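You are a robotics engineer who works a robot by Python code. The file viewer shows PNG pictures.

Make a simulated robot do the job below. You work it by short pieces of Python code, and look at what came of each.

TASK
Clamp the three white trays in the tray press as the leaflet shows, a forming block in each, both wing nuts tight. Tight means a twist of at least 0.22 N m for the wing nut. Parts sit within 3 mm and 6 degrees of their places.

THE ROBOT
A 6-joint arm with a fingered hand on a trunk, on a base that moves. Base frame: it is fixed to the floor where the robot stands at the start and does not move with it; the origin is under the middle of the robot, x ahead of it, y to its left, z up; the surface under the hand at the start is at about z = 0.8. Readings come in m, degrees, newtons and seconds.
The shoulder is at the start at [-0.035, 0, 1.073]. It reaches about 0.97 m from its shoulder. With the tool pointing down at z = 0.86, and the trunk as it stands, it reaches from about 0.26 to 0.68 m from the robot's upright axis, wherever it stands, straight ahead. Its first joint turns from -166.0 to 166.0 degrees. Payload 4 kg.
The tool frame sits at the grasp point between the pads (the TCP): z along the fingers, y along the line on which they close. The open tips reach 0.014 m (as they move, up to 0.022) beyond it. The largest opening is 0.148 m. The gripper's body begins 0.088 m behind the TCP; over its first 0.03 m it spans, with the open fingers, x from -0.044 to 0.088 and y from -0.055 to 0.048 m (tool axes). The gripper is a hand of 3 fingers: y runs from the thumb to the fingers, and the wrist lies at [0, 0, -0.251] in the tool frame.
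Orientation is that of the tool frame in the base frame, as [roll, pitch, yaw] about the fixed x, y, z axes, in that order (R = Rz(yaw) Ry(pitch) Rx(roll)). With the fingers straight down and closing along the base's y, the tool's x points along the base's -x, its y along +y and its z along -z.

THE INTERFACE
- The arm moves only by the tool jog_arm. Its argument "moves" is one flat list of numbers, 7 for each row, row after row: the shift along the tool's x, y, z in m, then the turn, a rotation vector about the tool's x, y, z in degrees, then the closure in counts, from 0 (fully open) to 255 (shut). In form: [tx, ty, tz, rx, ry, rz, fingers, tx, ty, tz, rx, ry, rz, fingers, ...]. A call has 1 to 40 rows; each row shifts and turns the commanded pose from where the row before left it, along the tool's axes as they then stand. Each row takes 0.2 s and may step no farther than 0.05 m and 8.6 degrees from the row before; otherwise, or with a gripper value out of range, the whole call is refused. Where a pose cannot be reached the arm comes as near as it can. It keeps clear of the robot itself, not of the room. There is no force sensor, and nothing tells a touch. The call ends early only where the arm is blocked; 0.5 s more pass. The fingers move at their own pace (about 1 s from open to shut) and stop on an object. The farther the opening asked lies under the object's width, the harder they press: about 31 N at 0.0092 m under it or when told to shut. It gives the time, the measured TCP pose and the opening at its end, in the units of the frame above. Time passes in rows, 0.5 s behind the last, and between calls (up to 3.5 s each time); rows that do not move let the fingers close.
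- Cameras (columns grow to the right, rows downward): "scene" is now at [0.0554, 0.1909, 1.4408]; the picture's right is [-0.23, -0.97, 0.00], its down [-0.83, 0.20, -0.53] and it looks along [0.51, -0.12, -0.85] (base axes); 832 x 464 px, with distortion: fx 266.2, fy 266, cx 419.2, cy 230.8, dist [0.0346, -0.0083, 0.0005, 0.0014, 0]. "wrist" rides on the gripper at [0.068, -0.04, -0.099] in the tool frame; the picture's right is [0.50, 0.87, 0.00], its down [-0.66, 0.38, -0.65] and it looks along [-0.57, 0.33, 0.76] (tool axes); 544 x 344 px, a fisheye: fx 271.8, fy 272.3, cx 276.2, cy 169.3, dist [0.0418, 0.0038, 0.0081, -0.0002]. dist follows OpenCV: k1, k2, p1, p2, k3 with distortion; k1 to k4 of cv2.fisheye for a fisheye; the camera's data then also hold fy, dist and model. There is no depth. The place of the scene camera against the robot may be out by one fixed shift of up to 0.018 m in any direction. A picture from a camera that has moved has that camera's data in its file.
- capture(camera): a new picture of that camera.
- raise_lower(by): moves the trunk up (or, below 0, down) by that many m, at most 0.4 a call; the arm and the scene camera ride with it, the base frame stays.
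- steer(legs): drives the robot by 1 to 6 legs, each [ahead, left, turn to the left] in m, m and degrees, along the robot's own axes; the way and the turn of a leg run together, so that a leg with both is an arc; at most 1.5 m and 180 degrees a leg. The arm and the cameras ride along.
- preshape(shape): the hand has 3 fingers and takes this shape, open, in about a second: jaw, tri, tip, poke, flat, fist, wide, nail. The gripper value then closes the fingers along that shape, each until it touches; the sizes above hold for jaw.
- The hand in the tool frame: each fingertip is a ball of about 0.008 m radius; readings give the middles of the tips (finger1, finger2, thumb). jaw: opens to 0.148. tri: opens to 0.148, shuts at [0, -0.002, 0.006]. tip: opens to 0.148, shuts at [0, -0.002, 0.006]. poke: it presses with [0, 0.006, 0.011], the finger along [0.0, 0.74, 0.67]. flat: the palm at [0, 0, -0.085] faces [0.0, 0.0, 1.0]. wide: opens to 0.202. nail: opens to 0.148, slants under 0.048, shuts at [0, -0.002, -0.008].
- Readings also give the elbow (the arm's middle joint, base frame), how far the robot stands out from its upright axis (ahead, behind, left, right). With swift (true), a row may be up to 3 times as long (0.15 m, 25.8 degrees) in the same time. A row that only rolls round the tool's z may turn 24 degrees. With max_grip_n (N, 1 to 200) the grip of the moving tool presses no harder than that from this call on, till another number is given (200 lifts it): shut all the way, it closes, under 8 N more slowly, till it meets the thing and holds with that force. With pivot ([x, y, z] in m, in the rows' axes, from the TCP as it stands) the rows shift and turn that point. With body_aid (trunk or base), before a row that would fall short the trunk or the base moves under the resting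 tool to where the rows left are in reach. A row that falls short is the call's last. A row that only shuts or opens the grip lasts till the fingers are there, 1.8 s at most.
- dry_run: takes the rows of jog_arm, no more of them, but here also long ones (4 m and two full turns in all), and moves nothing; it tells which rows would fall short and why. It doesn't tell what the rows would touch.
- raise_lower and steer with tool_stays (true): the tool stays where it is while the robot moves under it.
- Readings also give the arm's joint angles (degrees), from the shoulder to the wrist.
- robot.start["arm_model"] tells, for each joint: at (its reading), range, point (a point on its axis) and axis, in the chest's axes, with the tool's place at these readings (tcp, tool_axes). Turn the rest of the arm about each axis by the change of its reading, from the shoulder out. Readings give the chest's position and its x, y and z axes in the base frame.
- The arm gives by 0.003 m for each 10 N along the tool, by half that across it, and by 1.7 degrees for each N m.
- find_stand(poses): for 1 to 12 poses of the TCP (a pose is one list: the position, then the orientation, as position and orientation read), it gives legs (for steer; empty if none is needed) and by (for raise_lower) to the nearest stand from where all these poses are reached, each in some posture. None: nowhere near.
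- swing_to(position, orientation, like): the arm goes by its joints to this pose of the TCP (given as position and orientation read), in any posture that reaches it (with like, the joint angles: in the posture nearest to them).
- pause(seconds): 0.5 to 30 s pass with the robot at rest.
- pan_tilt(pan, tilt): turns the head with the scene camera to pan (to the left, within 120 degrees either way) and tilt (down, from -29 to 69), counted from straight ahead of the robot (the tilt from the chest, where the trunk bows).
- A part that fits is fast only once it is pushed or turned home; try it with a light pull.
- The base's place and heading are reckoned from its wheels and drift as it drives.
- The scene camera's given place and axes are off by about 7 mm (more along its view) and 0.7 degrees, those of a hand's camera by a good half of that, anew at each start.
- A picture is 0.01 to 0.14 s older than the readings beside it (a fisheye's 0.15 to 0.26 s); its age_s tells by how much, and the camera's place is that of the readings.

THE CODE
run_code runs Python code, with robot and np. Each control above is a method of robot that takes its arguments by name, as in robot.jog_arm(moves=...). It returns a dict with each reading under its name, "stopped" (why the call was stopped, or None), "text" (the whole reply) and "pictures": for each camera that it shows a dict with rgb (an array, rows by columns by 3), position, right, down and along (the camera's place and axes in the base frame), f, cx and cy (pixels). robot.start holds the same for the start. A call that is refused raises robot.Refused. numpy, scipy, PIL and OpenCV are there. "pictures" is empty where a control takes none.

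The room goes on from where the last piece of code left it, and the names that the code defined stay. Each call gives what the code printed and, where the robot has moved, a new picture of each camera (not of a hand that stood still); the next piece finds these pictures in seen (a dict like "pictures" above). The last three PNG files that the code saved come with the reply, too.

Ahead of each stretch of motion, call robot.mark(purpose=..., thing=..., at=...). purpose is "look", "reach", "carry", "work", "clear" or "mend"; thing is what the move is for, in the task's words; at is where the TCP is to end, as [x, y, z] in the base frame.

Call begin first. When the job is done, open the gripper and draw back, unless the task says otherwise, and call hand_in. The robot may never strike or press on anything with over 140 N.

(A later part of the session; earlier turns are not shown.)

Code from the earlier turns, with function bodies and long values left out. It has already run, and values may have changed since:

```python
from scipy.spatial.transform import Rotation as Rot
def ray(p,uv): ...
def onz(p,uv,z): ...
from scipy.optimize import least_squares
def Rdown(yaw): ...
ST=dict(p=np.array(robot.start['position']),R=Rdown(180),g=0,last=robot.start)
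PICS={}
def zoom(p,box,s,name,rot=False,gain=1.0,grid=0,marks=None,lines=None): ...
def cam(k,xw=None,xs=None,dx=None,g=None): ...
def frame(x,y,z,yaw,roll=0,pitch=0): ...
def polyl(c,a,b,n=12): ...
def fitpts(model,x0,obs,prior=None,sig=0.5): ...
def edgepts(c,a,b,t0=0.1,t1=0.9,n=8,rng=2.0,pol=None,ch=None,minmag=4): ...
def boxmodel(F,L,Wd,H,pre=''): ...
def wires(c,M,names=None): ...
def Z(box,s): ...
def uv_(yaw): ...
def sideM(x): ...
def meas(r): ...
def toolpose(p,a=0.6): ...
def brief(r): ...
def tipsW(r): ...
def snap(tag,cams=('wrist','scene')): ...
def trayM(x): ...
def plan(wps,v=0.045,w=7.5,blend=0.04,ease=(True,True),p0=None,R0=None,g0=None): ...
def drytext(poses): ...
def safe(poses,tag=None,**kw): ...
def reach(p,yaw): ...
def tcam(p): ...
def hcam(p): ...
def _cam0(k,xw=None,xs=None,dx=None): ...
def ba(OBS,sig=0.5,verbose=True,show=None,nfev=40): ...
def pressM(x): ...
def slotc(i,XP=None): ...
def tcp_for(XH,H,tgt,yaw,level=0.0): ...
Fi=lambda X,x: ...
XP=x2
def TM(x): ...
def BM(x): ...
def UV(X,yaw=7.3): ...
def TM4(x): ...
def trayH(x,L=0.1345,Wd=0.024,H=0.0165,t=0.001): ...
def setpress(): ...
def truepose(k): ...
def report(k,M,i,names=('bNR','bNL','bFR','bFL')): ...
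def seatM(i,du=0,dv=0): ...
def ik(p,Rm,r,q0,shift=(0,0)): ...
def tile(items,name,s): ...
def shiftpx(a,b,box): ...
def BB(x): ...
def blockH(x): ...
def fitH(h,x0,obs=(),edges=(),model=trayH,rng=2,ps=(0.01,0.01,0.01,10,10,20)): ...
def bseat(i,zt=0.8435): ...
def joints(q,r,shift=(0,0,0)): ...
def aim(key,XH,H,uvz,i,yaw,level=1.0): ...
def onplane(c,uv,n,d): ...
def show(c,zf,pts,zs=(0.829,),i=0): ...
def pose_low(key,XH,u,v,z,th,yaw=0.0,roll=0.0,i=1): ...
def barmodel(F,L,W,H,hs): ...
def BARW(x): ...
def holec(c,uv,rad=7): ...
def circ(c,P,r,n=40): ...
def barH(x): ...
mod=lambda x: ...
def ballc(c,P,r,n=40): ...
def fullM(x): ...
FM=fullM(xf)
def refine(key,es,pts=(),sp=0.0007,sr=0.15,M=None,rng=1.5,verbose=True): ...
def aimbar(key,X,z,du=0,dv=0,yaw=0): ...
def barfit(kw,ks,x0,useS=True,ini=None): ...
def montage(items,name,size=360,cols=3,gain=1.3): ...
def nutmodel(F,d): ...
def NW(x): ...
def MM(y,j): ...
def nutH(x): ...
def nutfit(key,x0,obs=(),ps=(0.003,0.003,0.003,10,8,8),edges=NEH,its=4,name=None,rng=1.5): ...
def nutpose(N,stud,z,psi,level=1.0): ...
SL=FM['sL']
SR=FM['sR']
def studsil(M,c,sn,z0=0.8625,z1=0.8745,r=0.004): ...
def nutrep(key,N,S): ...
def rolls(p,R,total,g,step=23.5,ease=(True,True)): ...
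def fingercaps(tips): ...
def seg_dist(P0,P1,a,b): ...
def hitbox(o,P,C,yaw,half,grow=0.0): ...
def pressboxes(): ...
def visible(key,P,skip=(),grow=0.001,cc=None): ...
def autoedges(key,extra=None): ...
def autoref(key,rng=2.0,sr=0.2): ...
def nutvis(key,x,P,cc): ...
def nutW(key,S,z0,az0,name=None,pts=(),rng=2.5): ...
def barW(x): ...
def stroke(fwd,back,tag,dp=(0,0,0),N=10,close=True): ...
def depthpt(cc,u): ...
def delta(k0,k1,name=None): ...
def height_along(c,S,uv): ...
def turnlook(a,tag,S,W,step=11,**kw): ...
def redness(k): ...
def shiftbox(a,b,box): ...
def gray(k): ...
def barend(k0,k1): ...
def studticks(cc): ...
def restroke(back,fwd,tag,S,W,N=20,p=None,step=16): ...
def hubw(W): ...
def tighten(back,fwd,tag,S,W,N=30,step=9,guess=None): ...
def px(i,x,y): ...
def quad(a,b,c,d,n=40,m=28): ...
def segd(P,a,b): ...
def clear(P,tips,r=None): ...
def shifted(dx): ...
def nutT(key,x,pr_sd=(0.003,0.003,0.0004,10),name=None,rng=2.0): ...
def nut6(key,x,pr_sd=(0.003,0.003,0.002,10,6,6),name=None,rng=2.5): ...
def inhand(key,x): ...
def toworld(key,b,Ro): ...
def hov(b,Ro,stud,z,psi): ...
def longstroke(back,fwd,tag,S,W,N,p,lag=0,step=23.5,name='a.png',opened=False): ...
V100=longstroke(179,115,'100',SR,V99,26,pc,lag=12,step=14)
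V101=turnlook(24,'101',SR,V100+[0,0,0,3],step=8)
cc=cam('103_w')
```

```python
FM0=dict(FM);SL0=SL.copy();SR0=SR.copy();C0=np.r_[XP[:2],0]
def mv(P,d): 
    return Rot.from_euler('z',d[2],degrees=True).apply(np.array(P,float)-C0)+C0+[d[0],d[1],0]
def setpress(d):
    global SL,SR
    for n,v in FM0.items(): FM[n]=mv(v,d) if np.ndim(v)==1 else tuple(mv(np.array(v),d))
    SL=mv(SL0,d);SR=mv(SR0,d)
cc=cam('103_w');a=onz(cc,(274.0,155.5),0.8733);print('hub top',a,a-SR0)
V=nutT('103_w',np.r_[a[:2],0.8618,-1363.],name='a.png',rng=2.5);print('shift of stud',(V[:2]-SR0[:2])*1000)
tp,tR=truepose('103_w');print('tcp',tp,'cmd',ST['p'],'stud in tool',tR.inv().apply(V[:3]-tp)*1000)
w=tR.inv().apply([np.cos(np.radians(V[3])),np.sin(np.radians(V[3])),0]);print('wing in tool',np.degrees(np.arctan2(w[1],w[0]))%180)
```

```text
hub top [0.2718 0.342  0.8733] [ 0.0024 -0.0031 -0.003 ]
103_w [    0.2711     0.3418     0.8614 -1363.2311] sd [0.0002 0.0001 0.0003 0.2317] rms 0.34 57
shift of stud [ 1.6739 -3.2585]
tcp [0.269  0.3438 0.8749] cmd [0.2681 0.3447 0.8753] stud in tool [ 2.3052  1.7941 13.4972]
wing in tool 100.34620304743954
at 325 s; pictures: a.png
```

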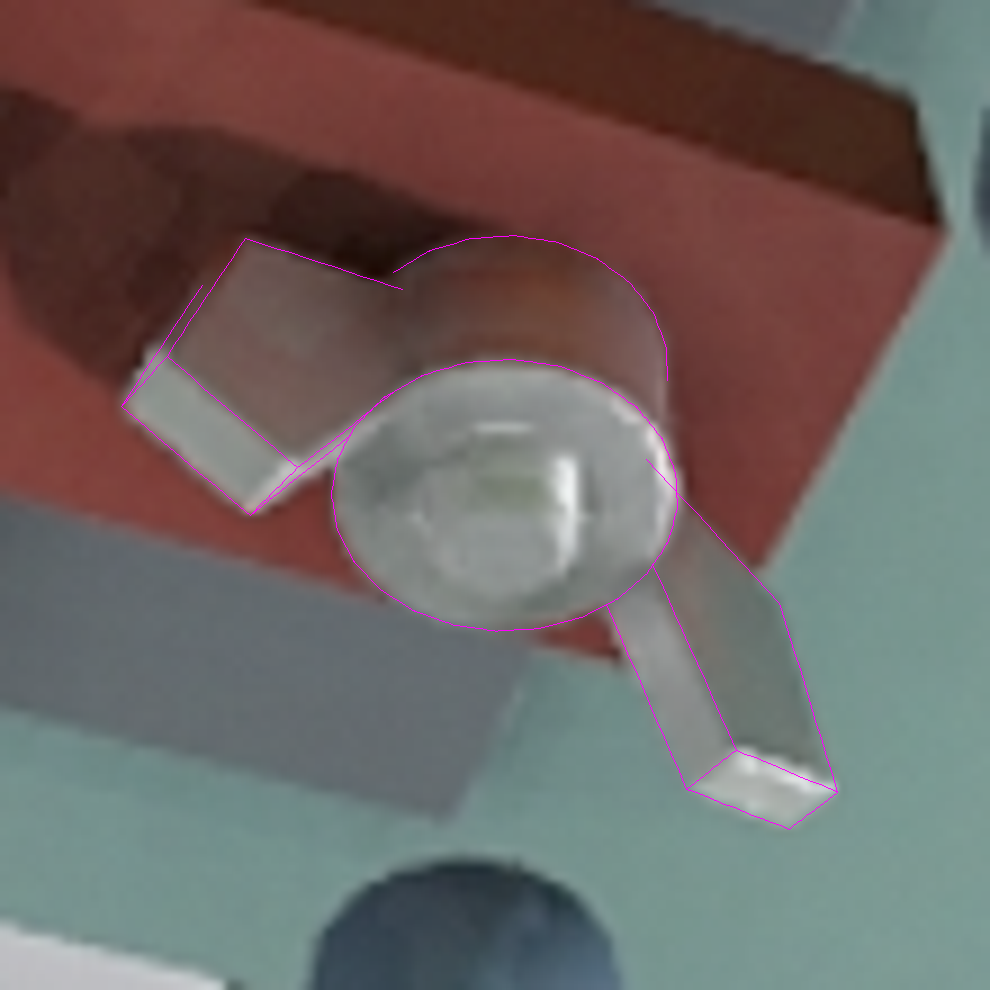

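```python
d=np.array([0.0008,-0.0032,0.5])
for it in range(4):
    setpress(d);cc=cam('103_w');es=autoedges('103_w');ob=[(n,u) for n,t in es for u in edgepts(cc,*FM[n],t0=t,t1=t,n=1,rng=3 if it<2 else 1.5)]
    U=np.array([u for n,u in ob]);o=np.array(cc['position'])
    def f(d):
        E_=np.array([mv(np.array(FM0[n]),d) for n,u in ob]);nn=np.cross(E_[:,0]-o,E_[:,1]-o);nn/=np.linalg.norm(nn,axis=1)[:,None]
        return np.r_[(ray(cc,U)*nn).sum(1)*cc['f']/0.4,(mv(SR0,d)[:2]-V[:2])/0.0004]
    s=least_squares(f,d,loss='soft_l1',x_scale=[1e-3,1e-3,1]);d=s.x
setpress(d);DP=d;print('press moved',d[:2]*1000,d[2],len(ob),np.sqrt((s.fun**2).mean())*0.4,SR,SL)
R0=ST['R'];cS=ST['p']+R0.apply(tR.inv().apply(V[:3]-tp));cS[2]=0.8778;print(cS)
off=np.array([0.0103,-0.00525,0])
def cpose(a,g): 
    Rm=R0*Rot.from_rotvec([0,0,a],degrees=True);return (cS-Rm.apply(off),Rm,g)
pe=cpose(0,210)[0];p0=ST['p']
P=[(p0+(pe-p0)*0.4,R0,152),(p0+(pe-p0)*0.85,R0,165),(pe,R0,185),(pe,R0,210)]+[cpose(a,210) for a in (3,9,15,21,26,28,28,28)]
print(drytext(P));print(ik(P[-1][0],P[-1][1],ST['last'],ST['last']['joint angles']))
```

```text
press moved [ 0.6164 -3.2083] 0.5238688519236252 19 0.4015623180249738 [0.271  0.342  0.8763] [0.2457 0.5401 0.8763]
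[0.2703 0.3428 0.8778]
every row is in reach
fingertips at the last pose, as now bent (base frame): [[0.279, 0.309, 0.872], [0.221, 0.344, 0.871], [0.279, 0.375, 0.871]]
(array([-19.,   4., 143.,  -8.,  24., 171.]), 0.0)
at 325 s; pictures: scene, wrist
```

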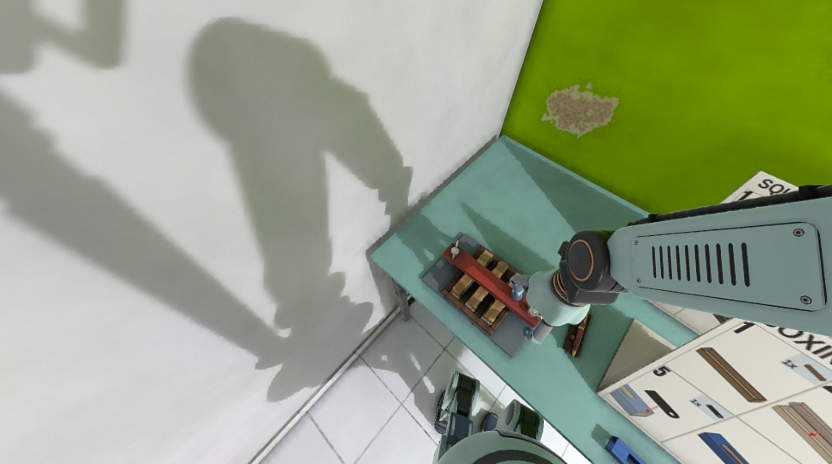

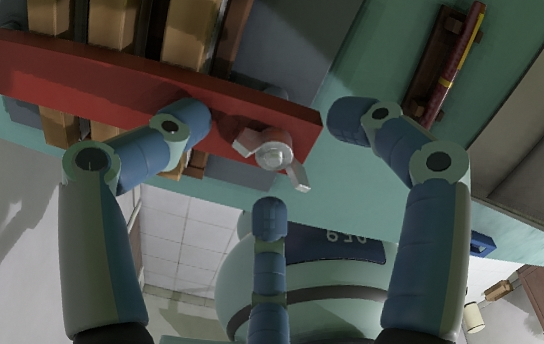

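```python
P=[(p0+(pe-p0)*0.4,R0,152),(p0+(pe-p0)*0.85,R0,165),(pe,R0,185),(pe,R0,210)]+[cpose(a,210) for a in (3,9,15,21,25,27,27,27)]
robot.mark(purpose='work',thing='wing nut',at=[float(x) for x in P[-1][0]])
r=safe(P,'nut2 couple',max_grip_n=200)
snap('104');autoref('104_w',sr=0.5)
V104=nutW('104_w',SR,0.8615,-1363-8,'a.png')
zoom(PICS['104_w'],(190,80,350,240),6,'b.png',gain=1.3)
```

```text
t 328.4 stop None pos [0.258  0.3431 0.8781] ori [-180.    -0.2  -29.1] open 0.0255 q [-18.6, 3.5, 0.0, 143.4, -8.1, 24.1, 169.6]
   err mm [-0.8 -0.3  0.3] deg [-0.1 -0.2  0.9] tips [[0.0237, 0.0086, 0.0058], [-0.0157, 0.0092, 0.0047], [-0.0003, -0.0171, 0.0051]] chest [0.013, 0.1321, 1.0777]
104_w n 21 rms 0.34 true-cmd mm [-0.13 -0.61  0.15] deg [-0.15 -0.35  1.  ]
104_w nut z 0.8606 +-0.47 mm az -1364.3 lat [ 0.49 -0.07] wing in tool 75.3 TCP-stud [-12.34   0.79   1.63] rms 0.22 33
at 328 s; pictures: scene, wrist, a.png, b.png
```

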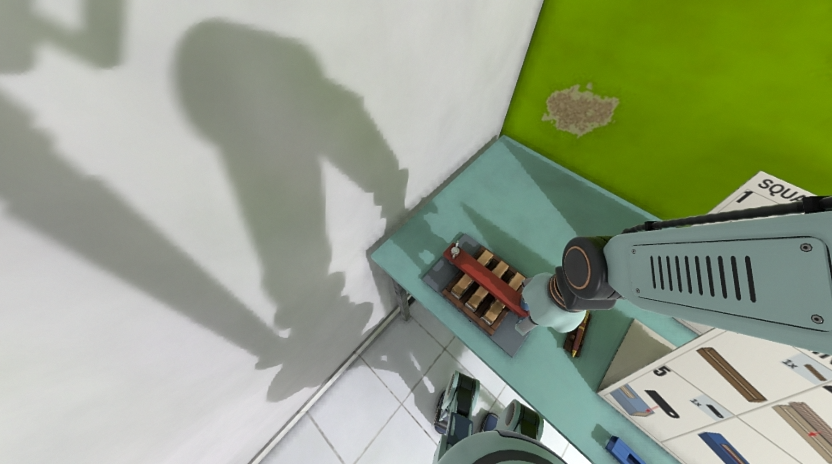

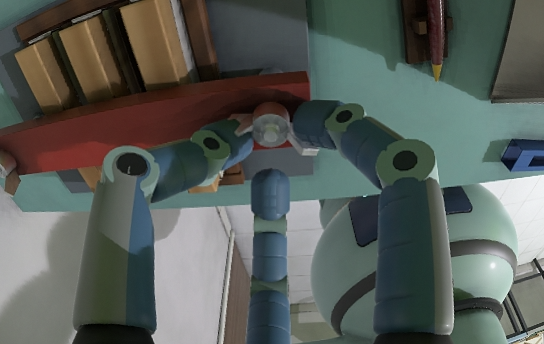

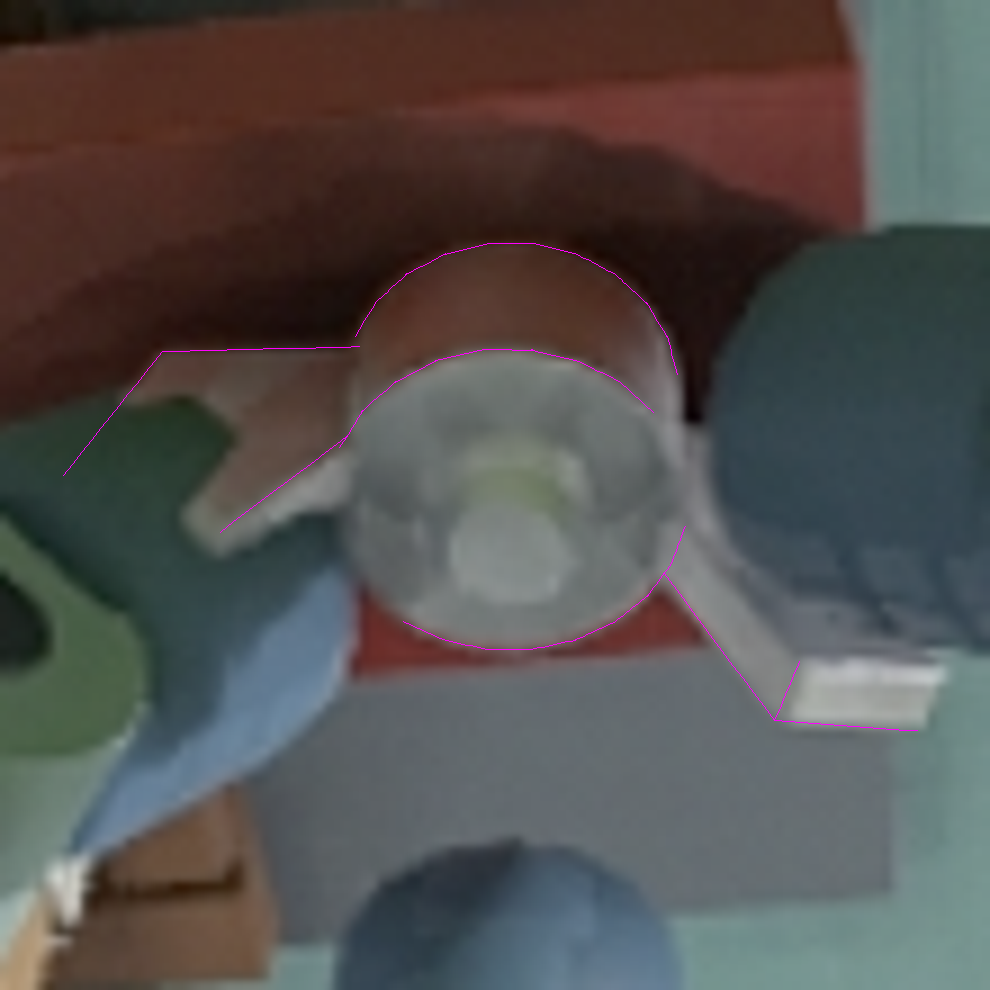

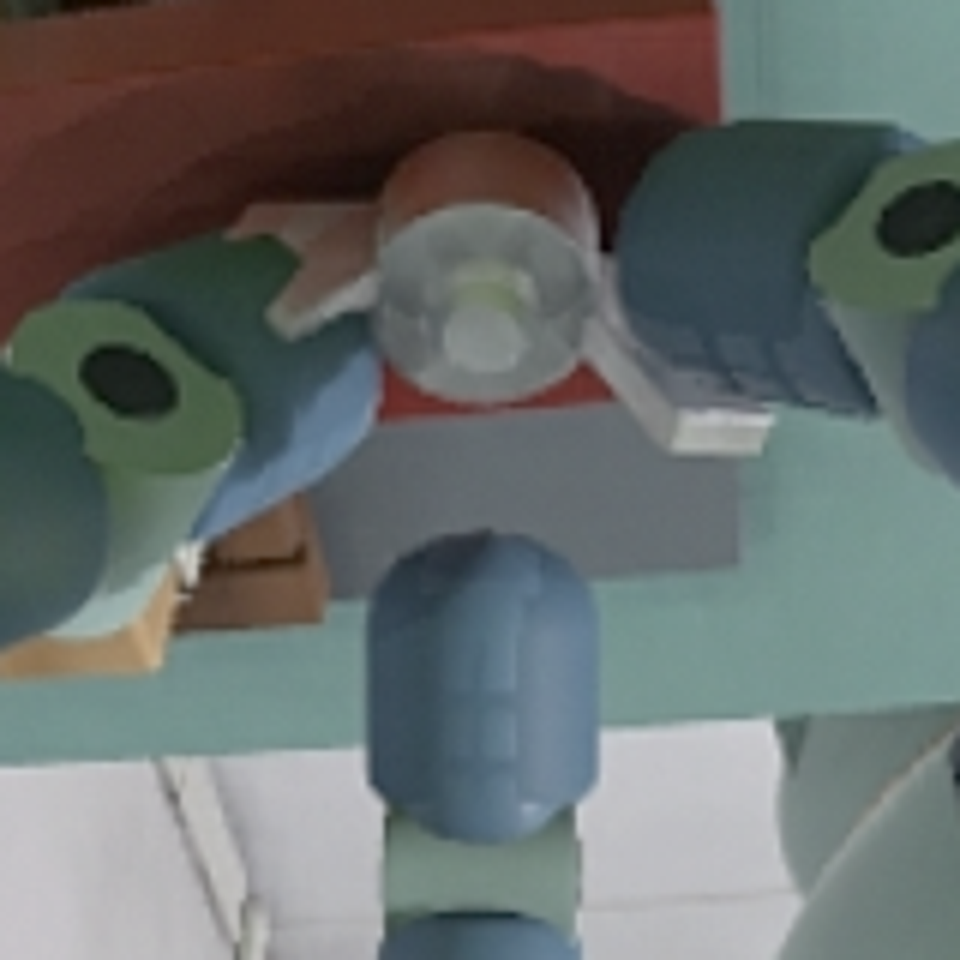

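```python
pf=np.array([0.36,0.46,0.99])
robot.mark(purpose='clear',thing='wing nut',at=[float(x) for x in pf])
P=[cpose(23,210),cpose(16,210),cpose(9,205)]
p1,R1,_=cpose(4,190);P+=[(p1+[0,0,0.004],R1,190),(p1+[0,0,0.017],R1,175)]
Q=plan([(p1+[0.003,0.003,0.055],R1,120),(pf,Rdown(-8),0)],v=0.04,blend=0.025,ease=(False,True),p0=P[-1][0],R0=R1,g0=175)
P+=Q+[Q[-1]]*2
r=safe(P,'draw back')
snap('105');ob=autoref('105_w',sr=0.5)
cc=cam('105_w');zoom(cc,(90,20,450,290),3.2,'a.png',gain=1.3)
zoom(cc,(90,20,450,290),3.2,'b.png',gain=1.3,lines=wires(cc,FM,[n for n in FM if n[0]=='B' and n[2]=='t' and np.ndim(FM[n])==2]))
montage([(k,np.array([0.258,0.444,0.83]),75) for k in ['105_s']],'c.png',size=1000,cols=1)
```

```text
t 331.1 stop None pos [0.3606 0.4591 0.9887] ori [179.8   0.   -7.7] open 0.1478 q [-21.5, 8.7, 0.0, 109.3, -4.5, 53.2, 146.4]
   err mm [ 0.6 -0.9 -1.3] deg [-0.2  0.   0.3] tips [[0.0712, 0.0408, 0.0058], [-0.0713, 0.0415, 0.0063], [0.0002, -0.0816, 0.0061]] chest [0.0143, 0.1317, 1.077]
105_w n 50 rms 0.38 true-cmd mm [ 1.1  -0.73 -0.21] deg [-0.23  0.06  0.22]
at 331 s; pictures: scene, wrist, a.png, b.png, c.png
```

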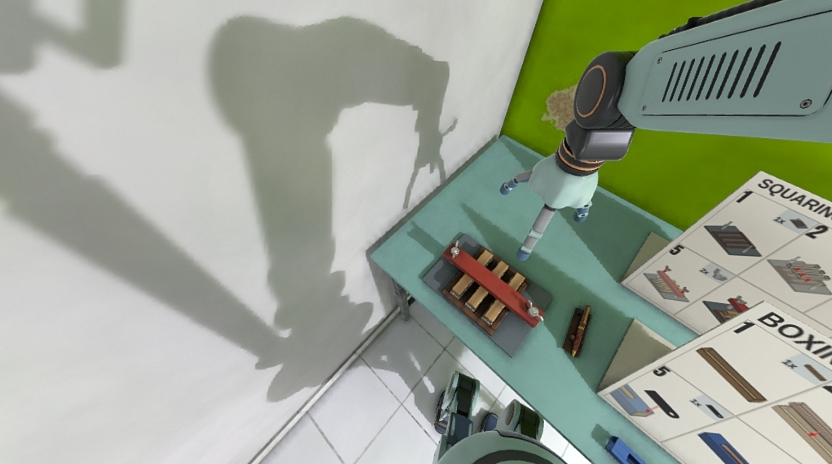

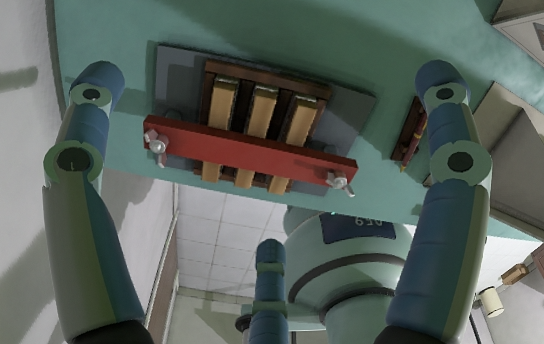

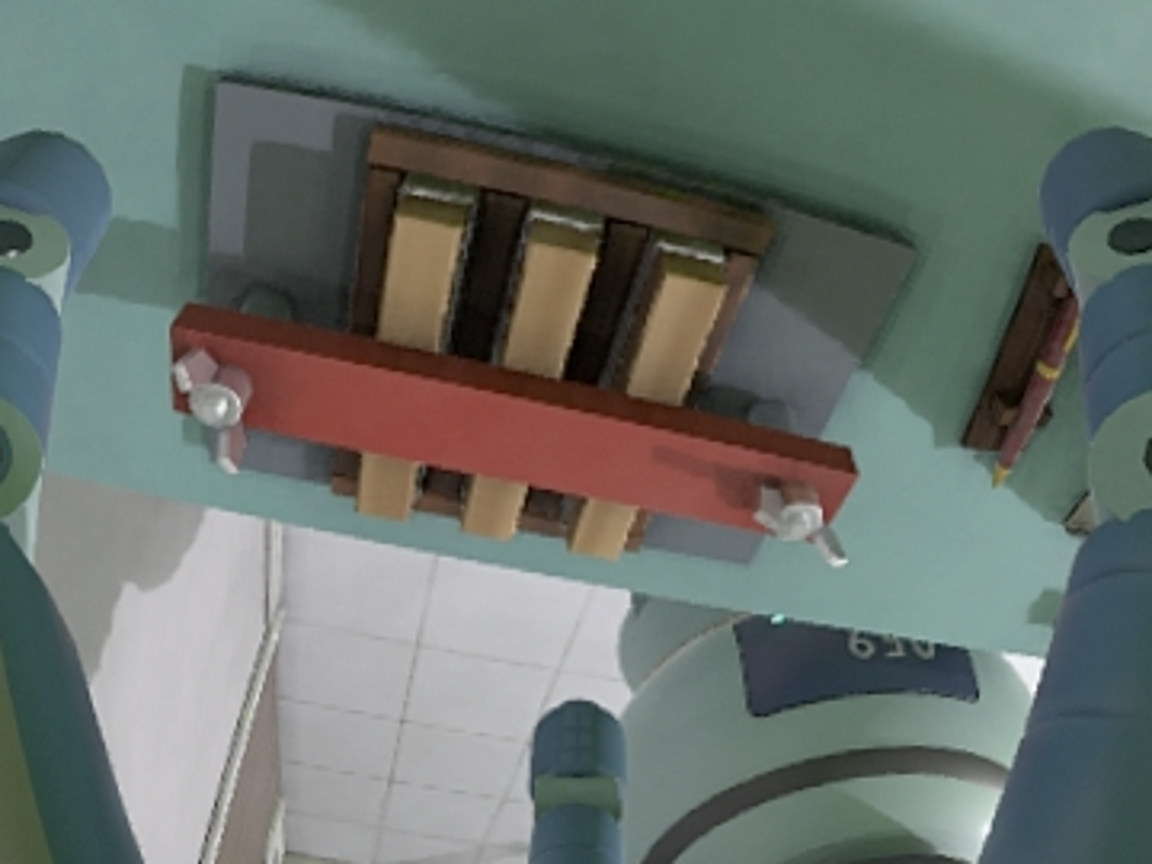

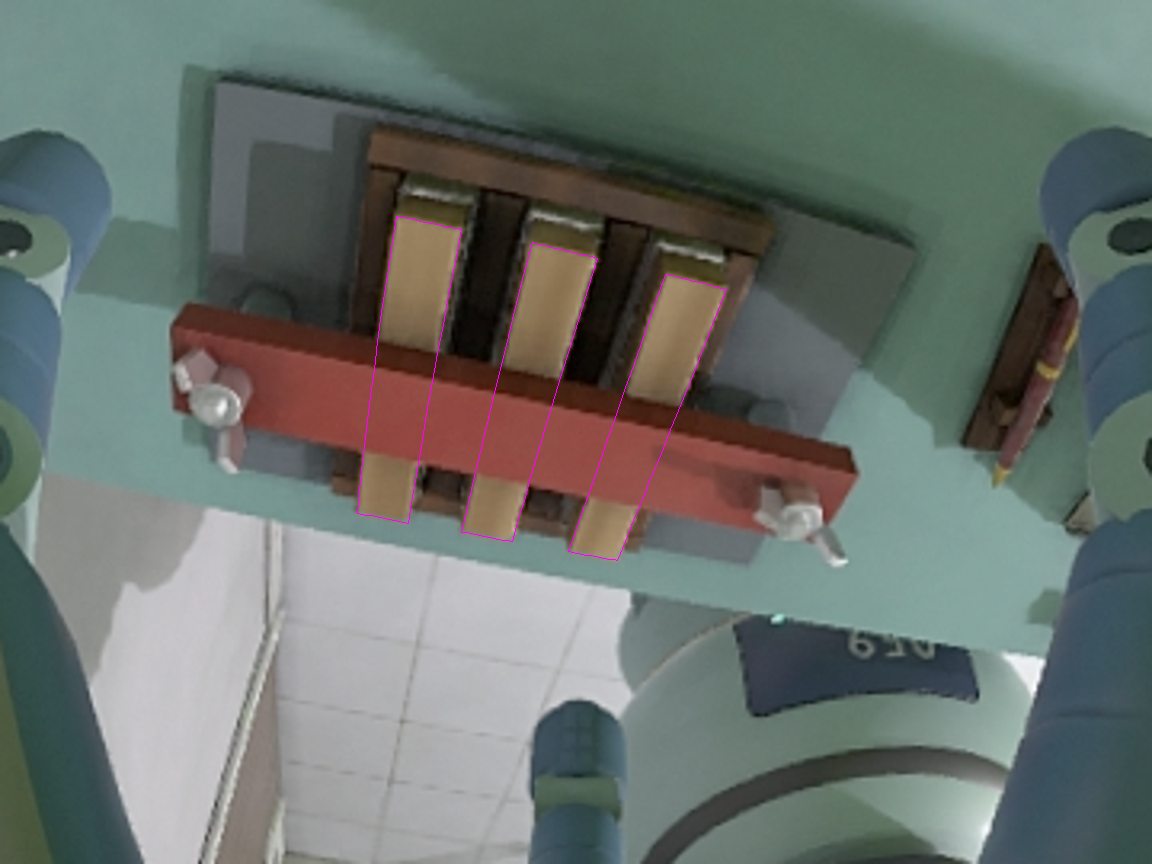

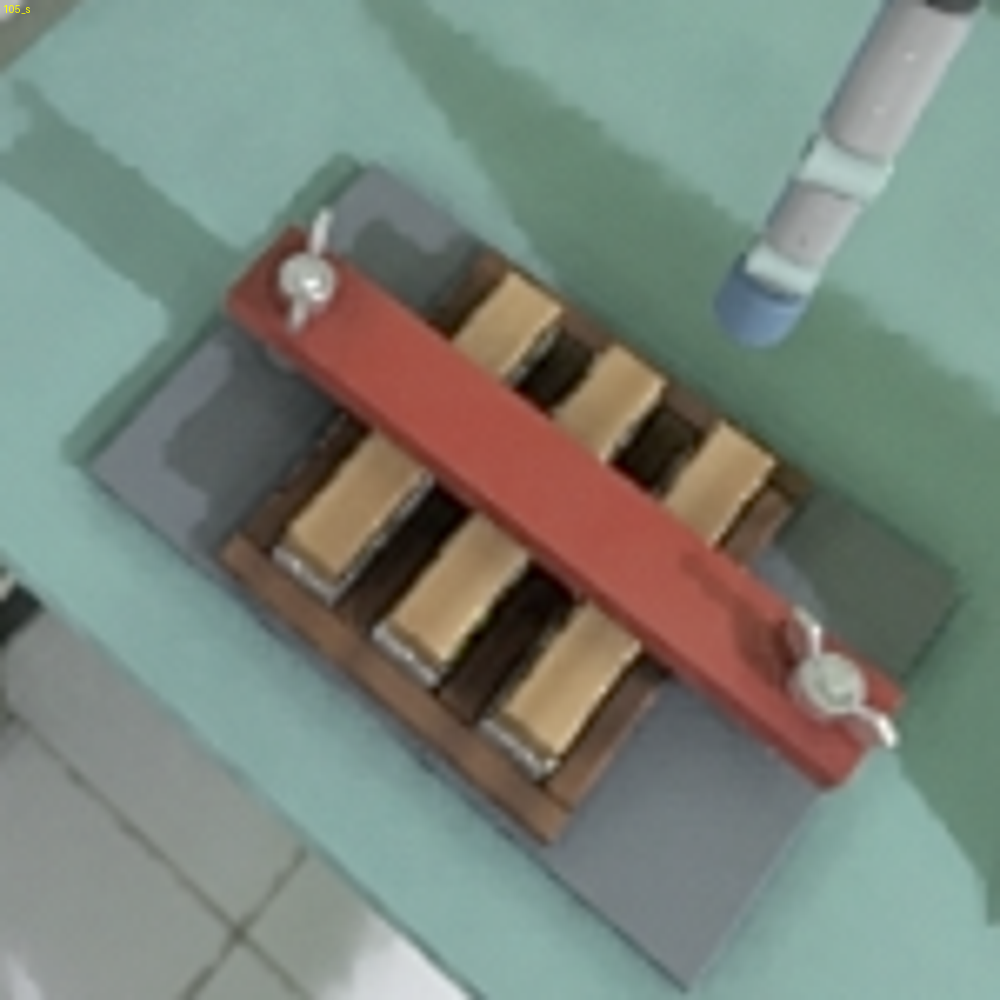

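```python
A=nutW('105_w',SL,0.8618,-1049.0,None,rng=1.5);B=nutW('105_w',SR,0.8615,-1364.0,None,rng=1.5)
cw=cam('105_w');cs=cam('105_s')
T=lambda x,y:(90+x/3.2-.5,20+y/3.2-.5)
Cw={'FL':T(172,325),'NL':T(173,407),'FR':T(859,472),'NR':T(822,539)}
for n,u in Cw.items():
    p=onz(cw,u,0.8612);c=(SL+SR)/2;e=(SL-SR)/np.linalg.norm(SL-SR);print(n,'along %.1f across %.1f mm'%((p-c)[:2]@e[:2]*1000,(p-c)[:2]@np.array([e[1],-e[0]])*1000))
for nm,bx in {'leaflet2':(650,230,760,300),'leaflet1':(620,345,760,430),'pen':(560,300,595,360),'sleeve':(600,430,645,462),'table corner':(362,240,392,275)}.items():
    print(nm,np.round(shiftbox(gray('74_s'),gray('105_s'),bx),2))
montage([('105_w',SL-[0,0,0.005],24),('105_w',SR-[0,0,0.005],24)],'a.png',size=520,cols=2)
```

```text
105_w nut z 0.8609 +-0.55 mm az -1049.3 lat [0.04 0.25] wing in tool 141.5 TCP-stud [115.44 -80.83 113.47] rms 0.2 15
105_w nut z 0.8613 +-0.44 mm az -1363.7 lat [ 0.24 -0.37] wing in tool 95.9 TCP-stud [ 90.13 117.27 113.47] rms 0.32 53
FL along 119.4 across 19.7 mm
NL along 120.4 across -14.4 mm
FR along -118.7 across 18.6 mm
NR along -119.9 across -15.7 mm
leaflet2 [ 0.01 -0.04]
leaflet1 [0. 0.]
pen [ 0.06 -0.14]
sleeve [ 0.07 -0.07]
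table corner [-0.   -0.22]
at 331 s; pictures: a.png
```

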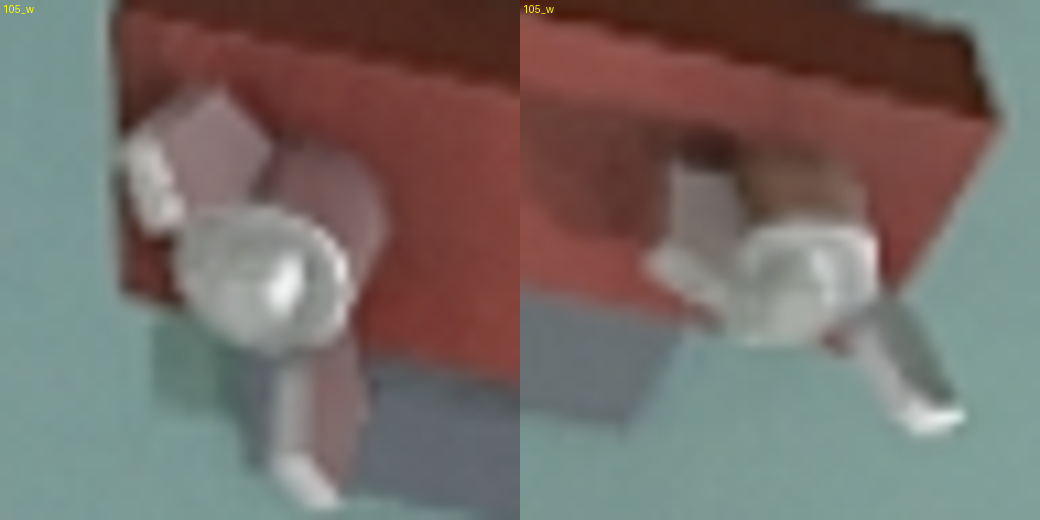

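Request:
hand_in()

```text
Handed in.
```

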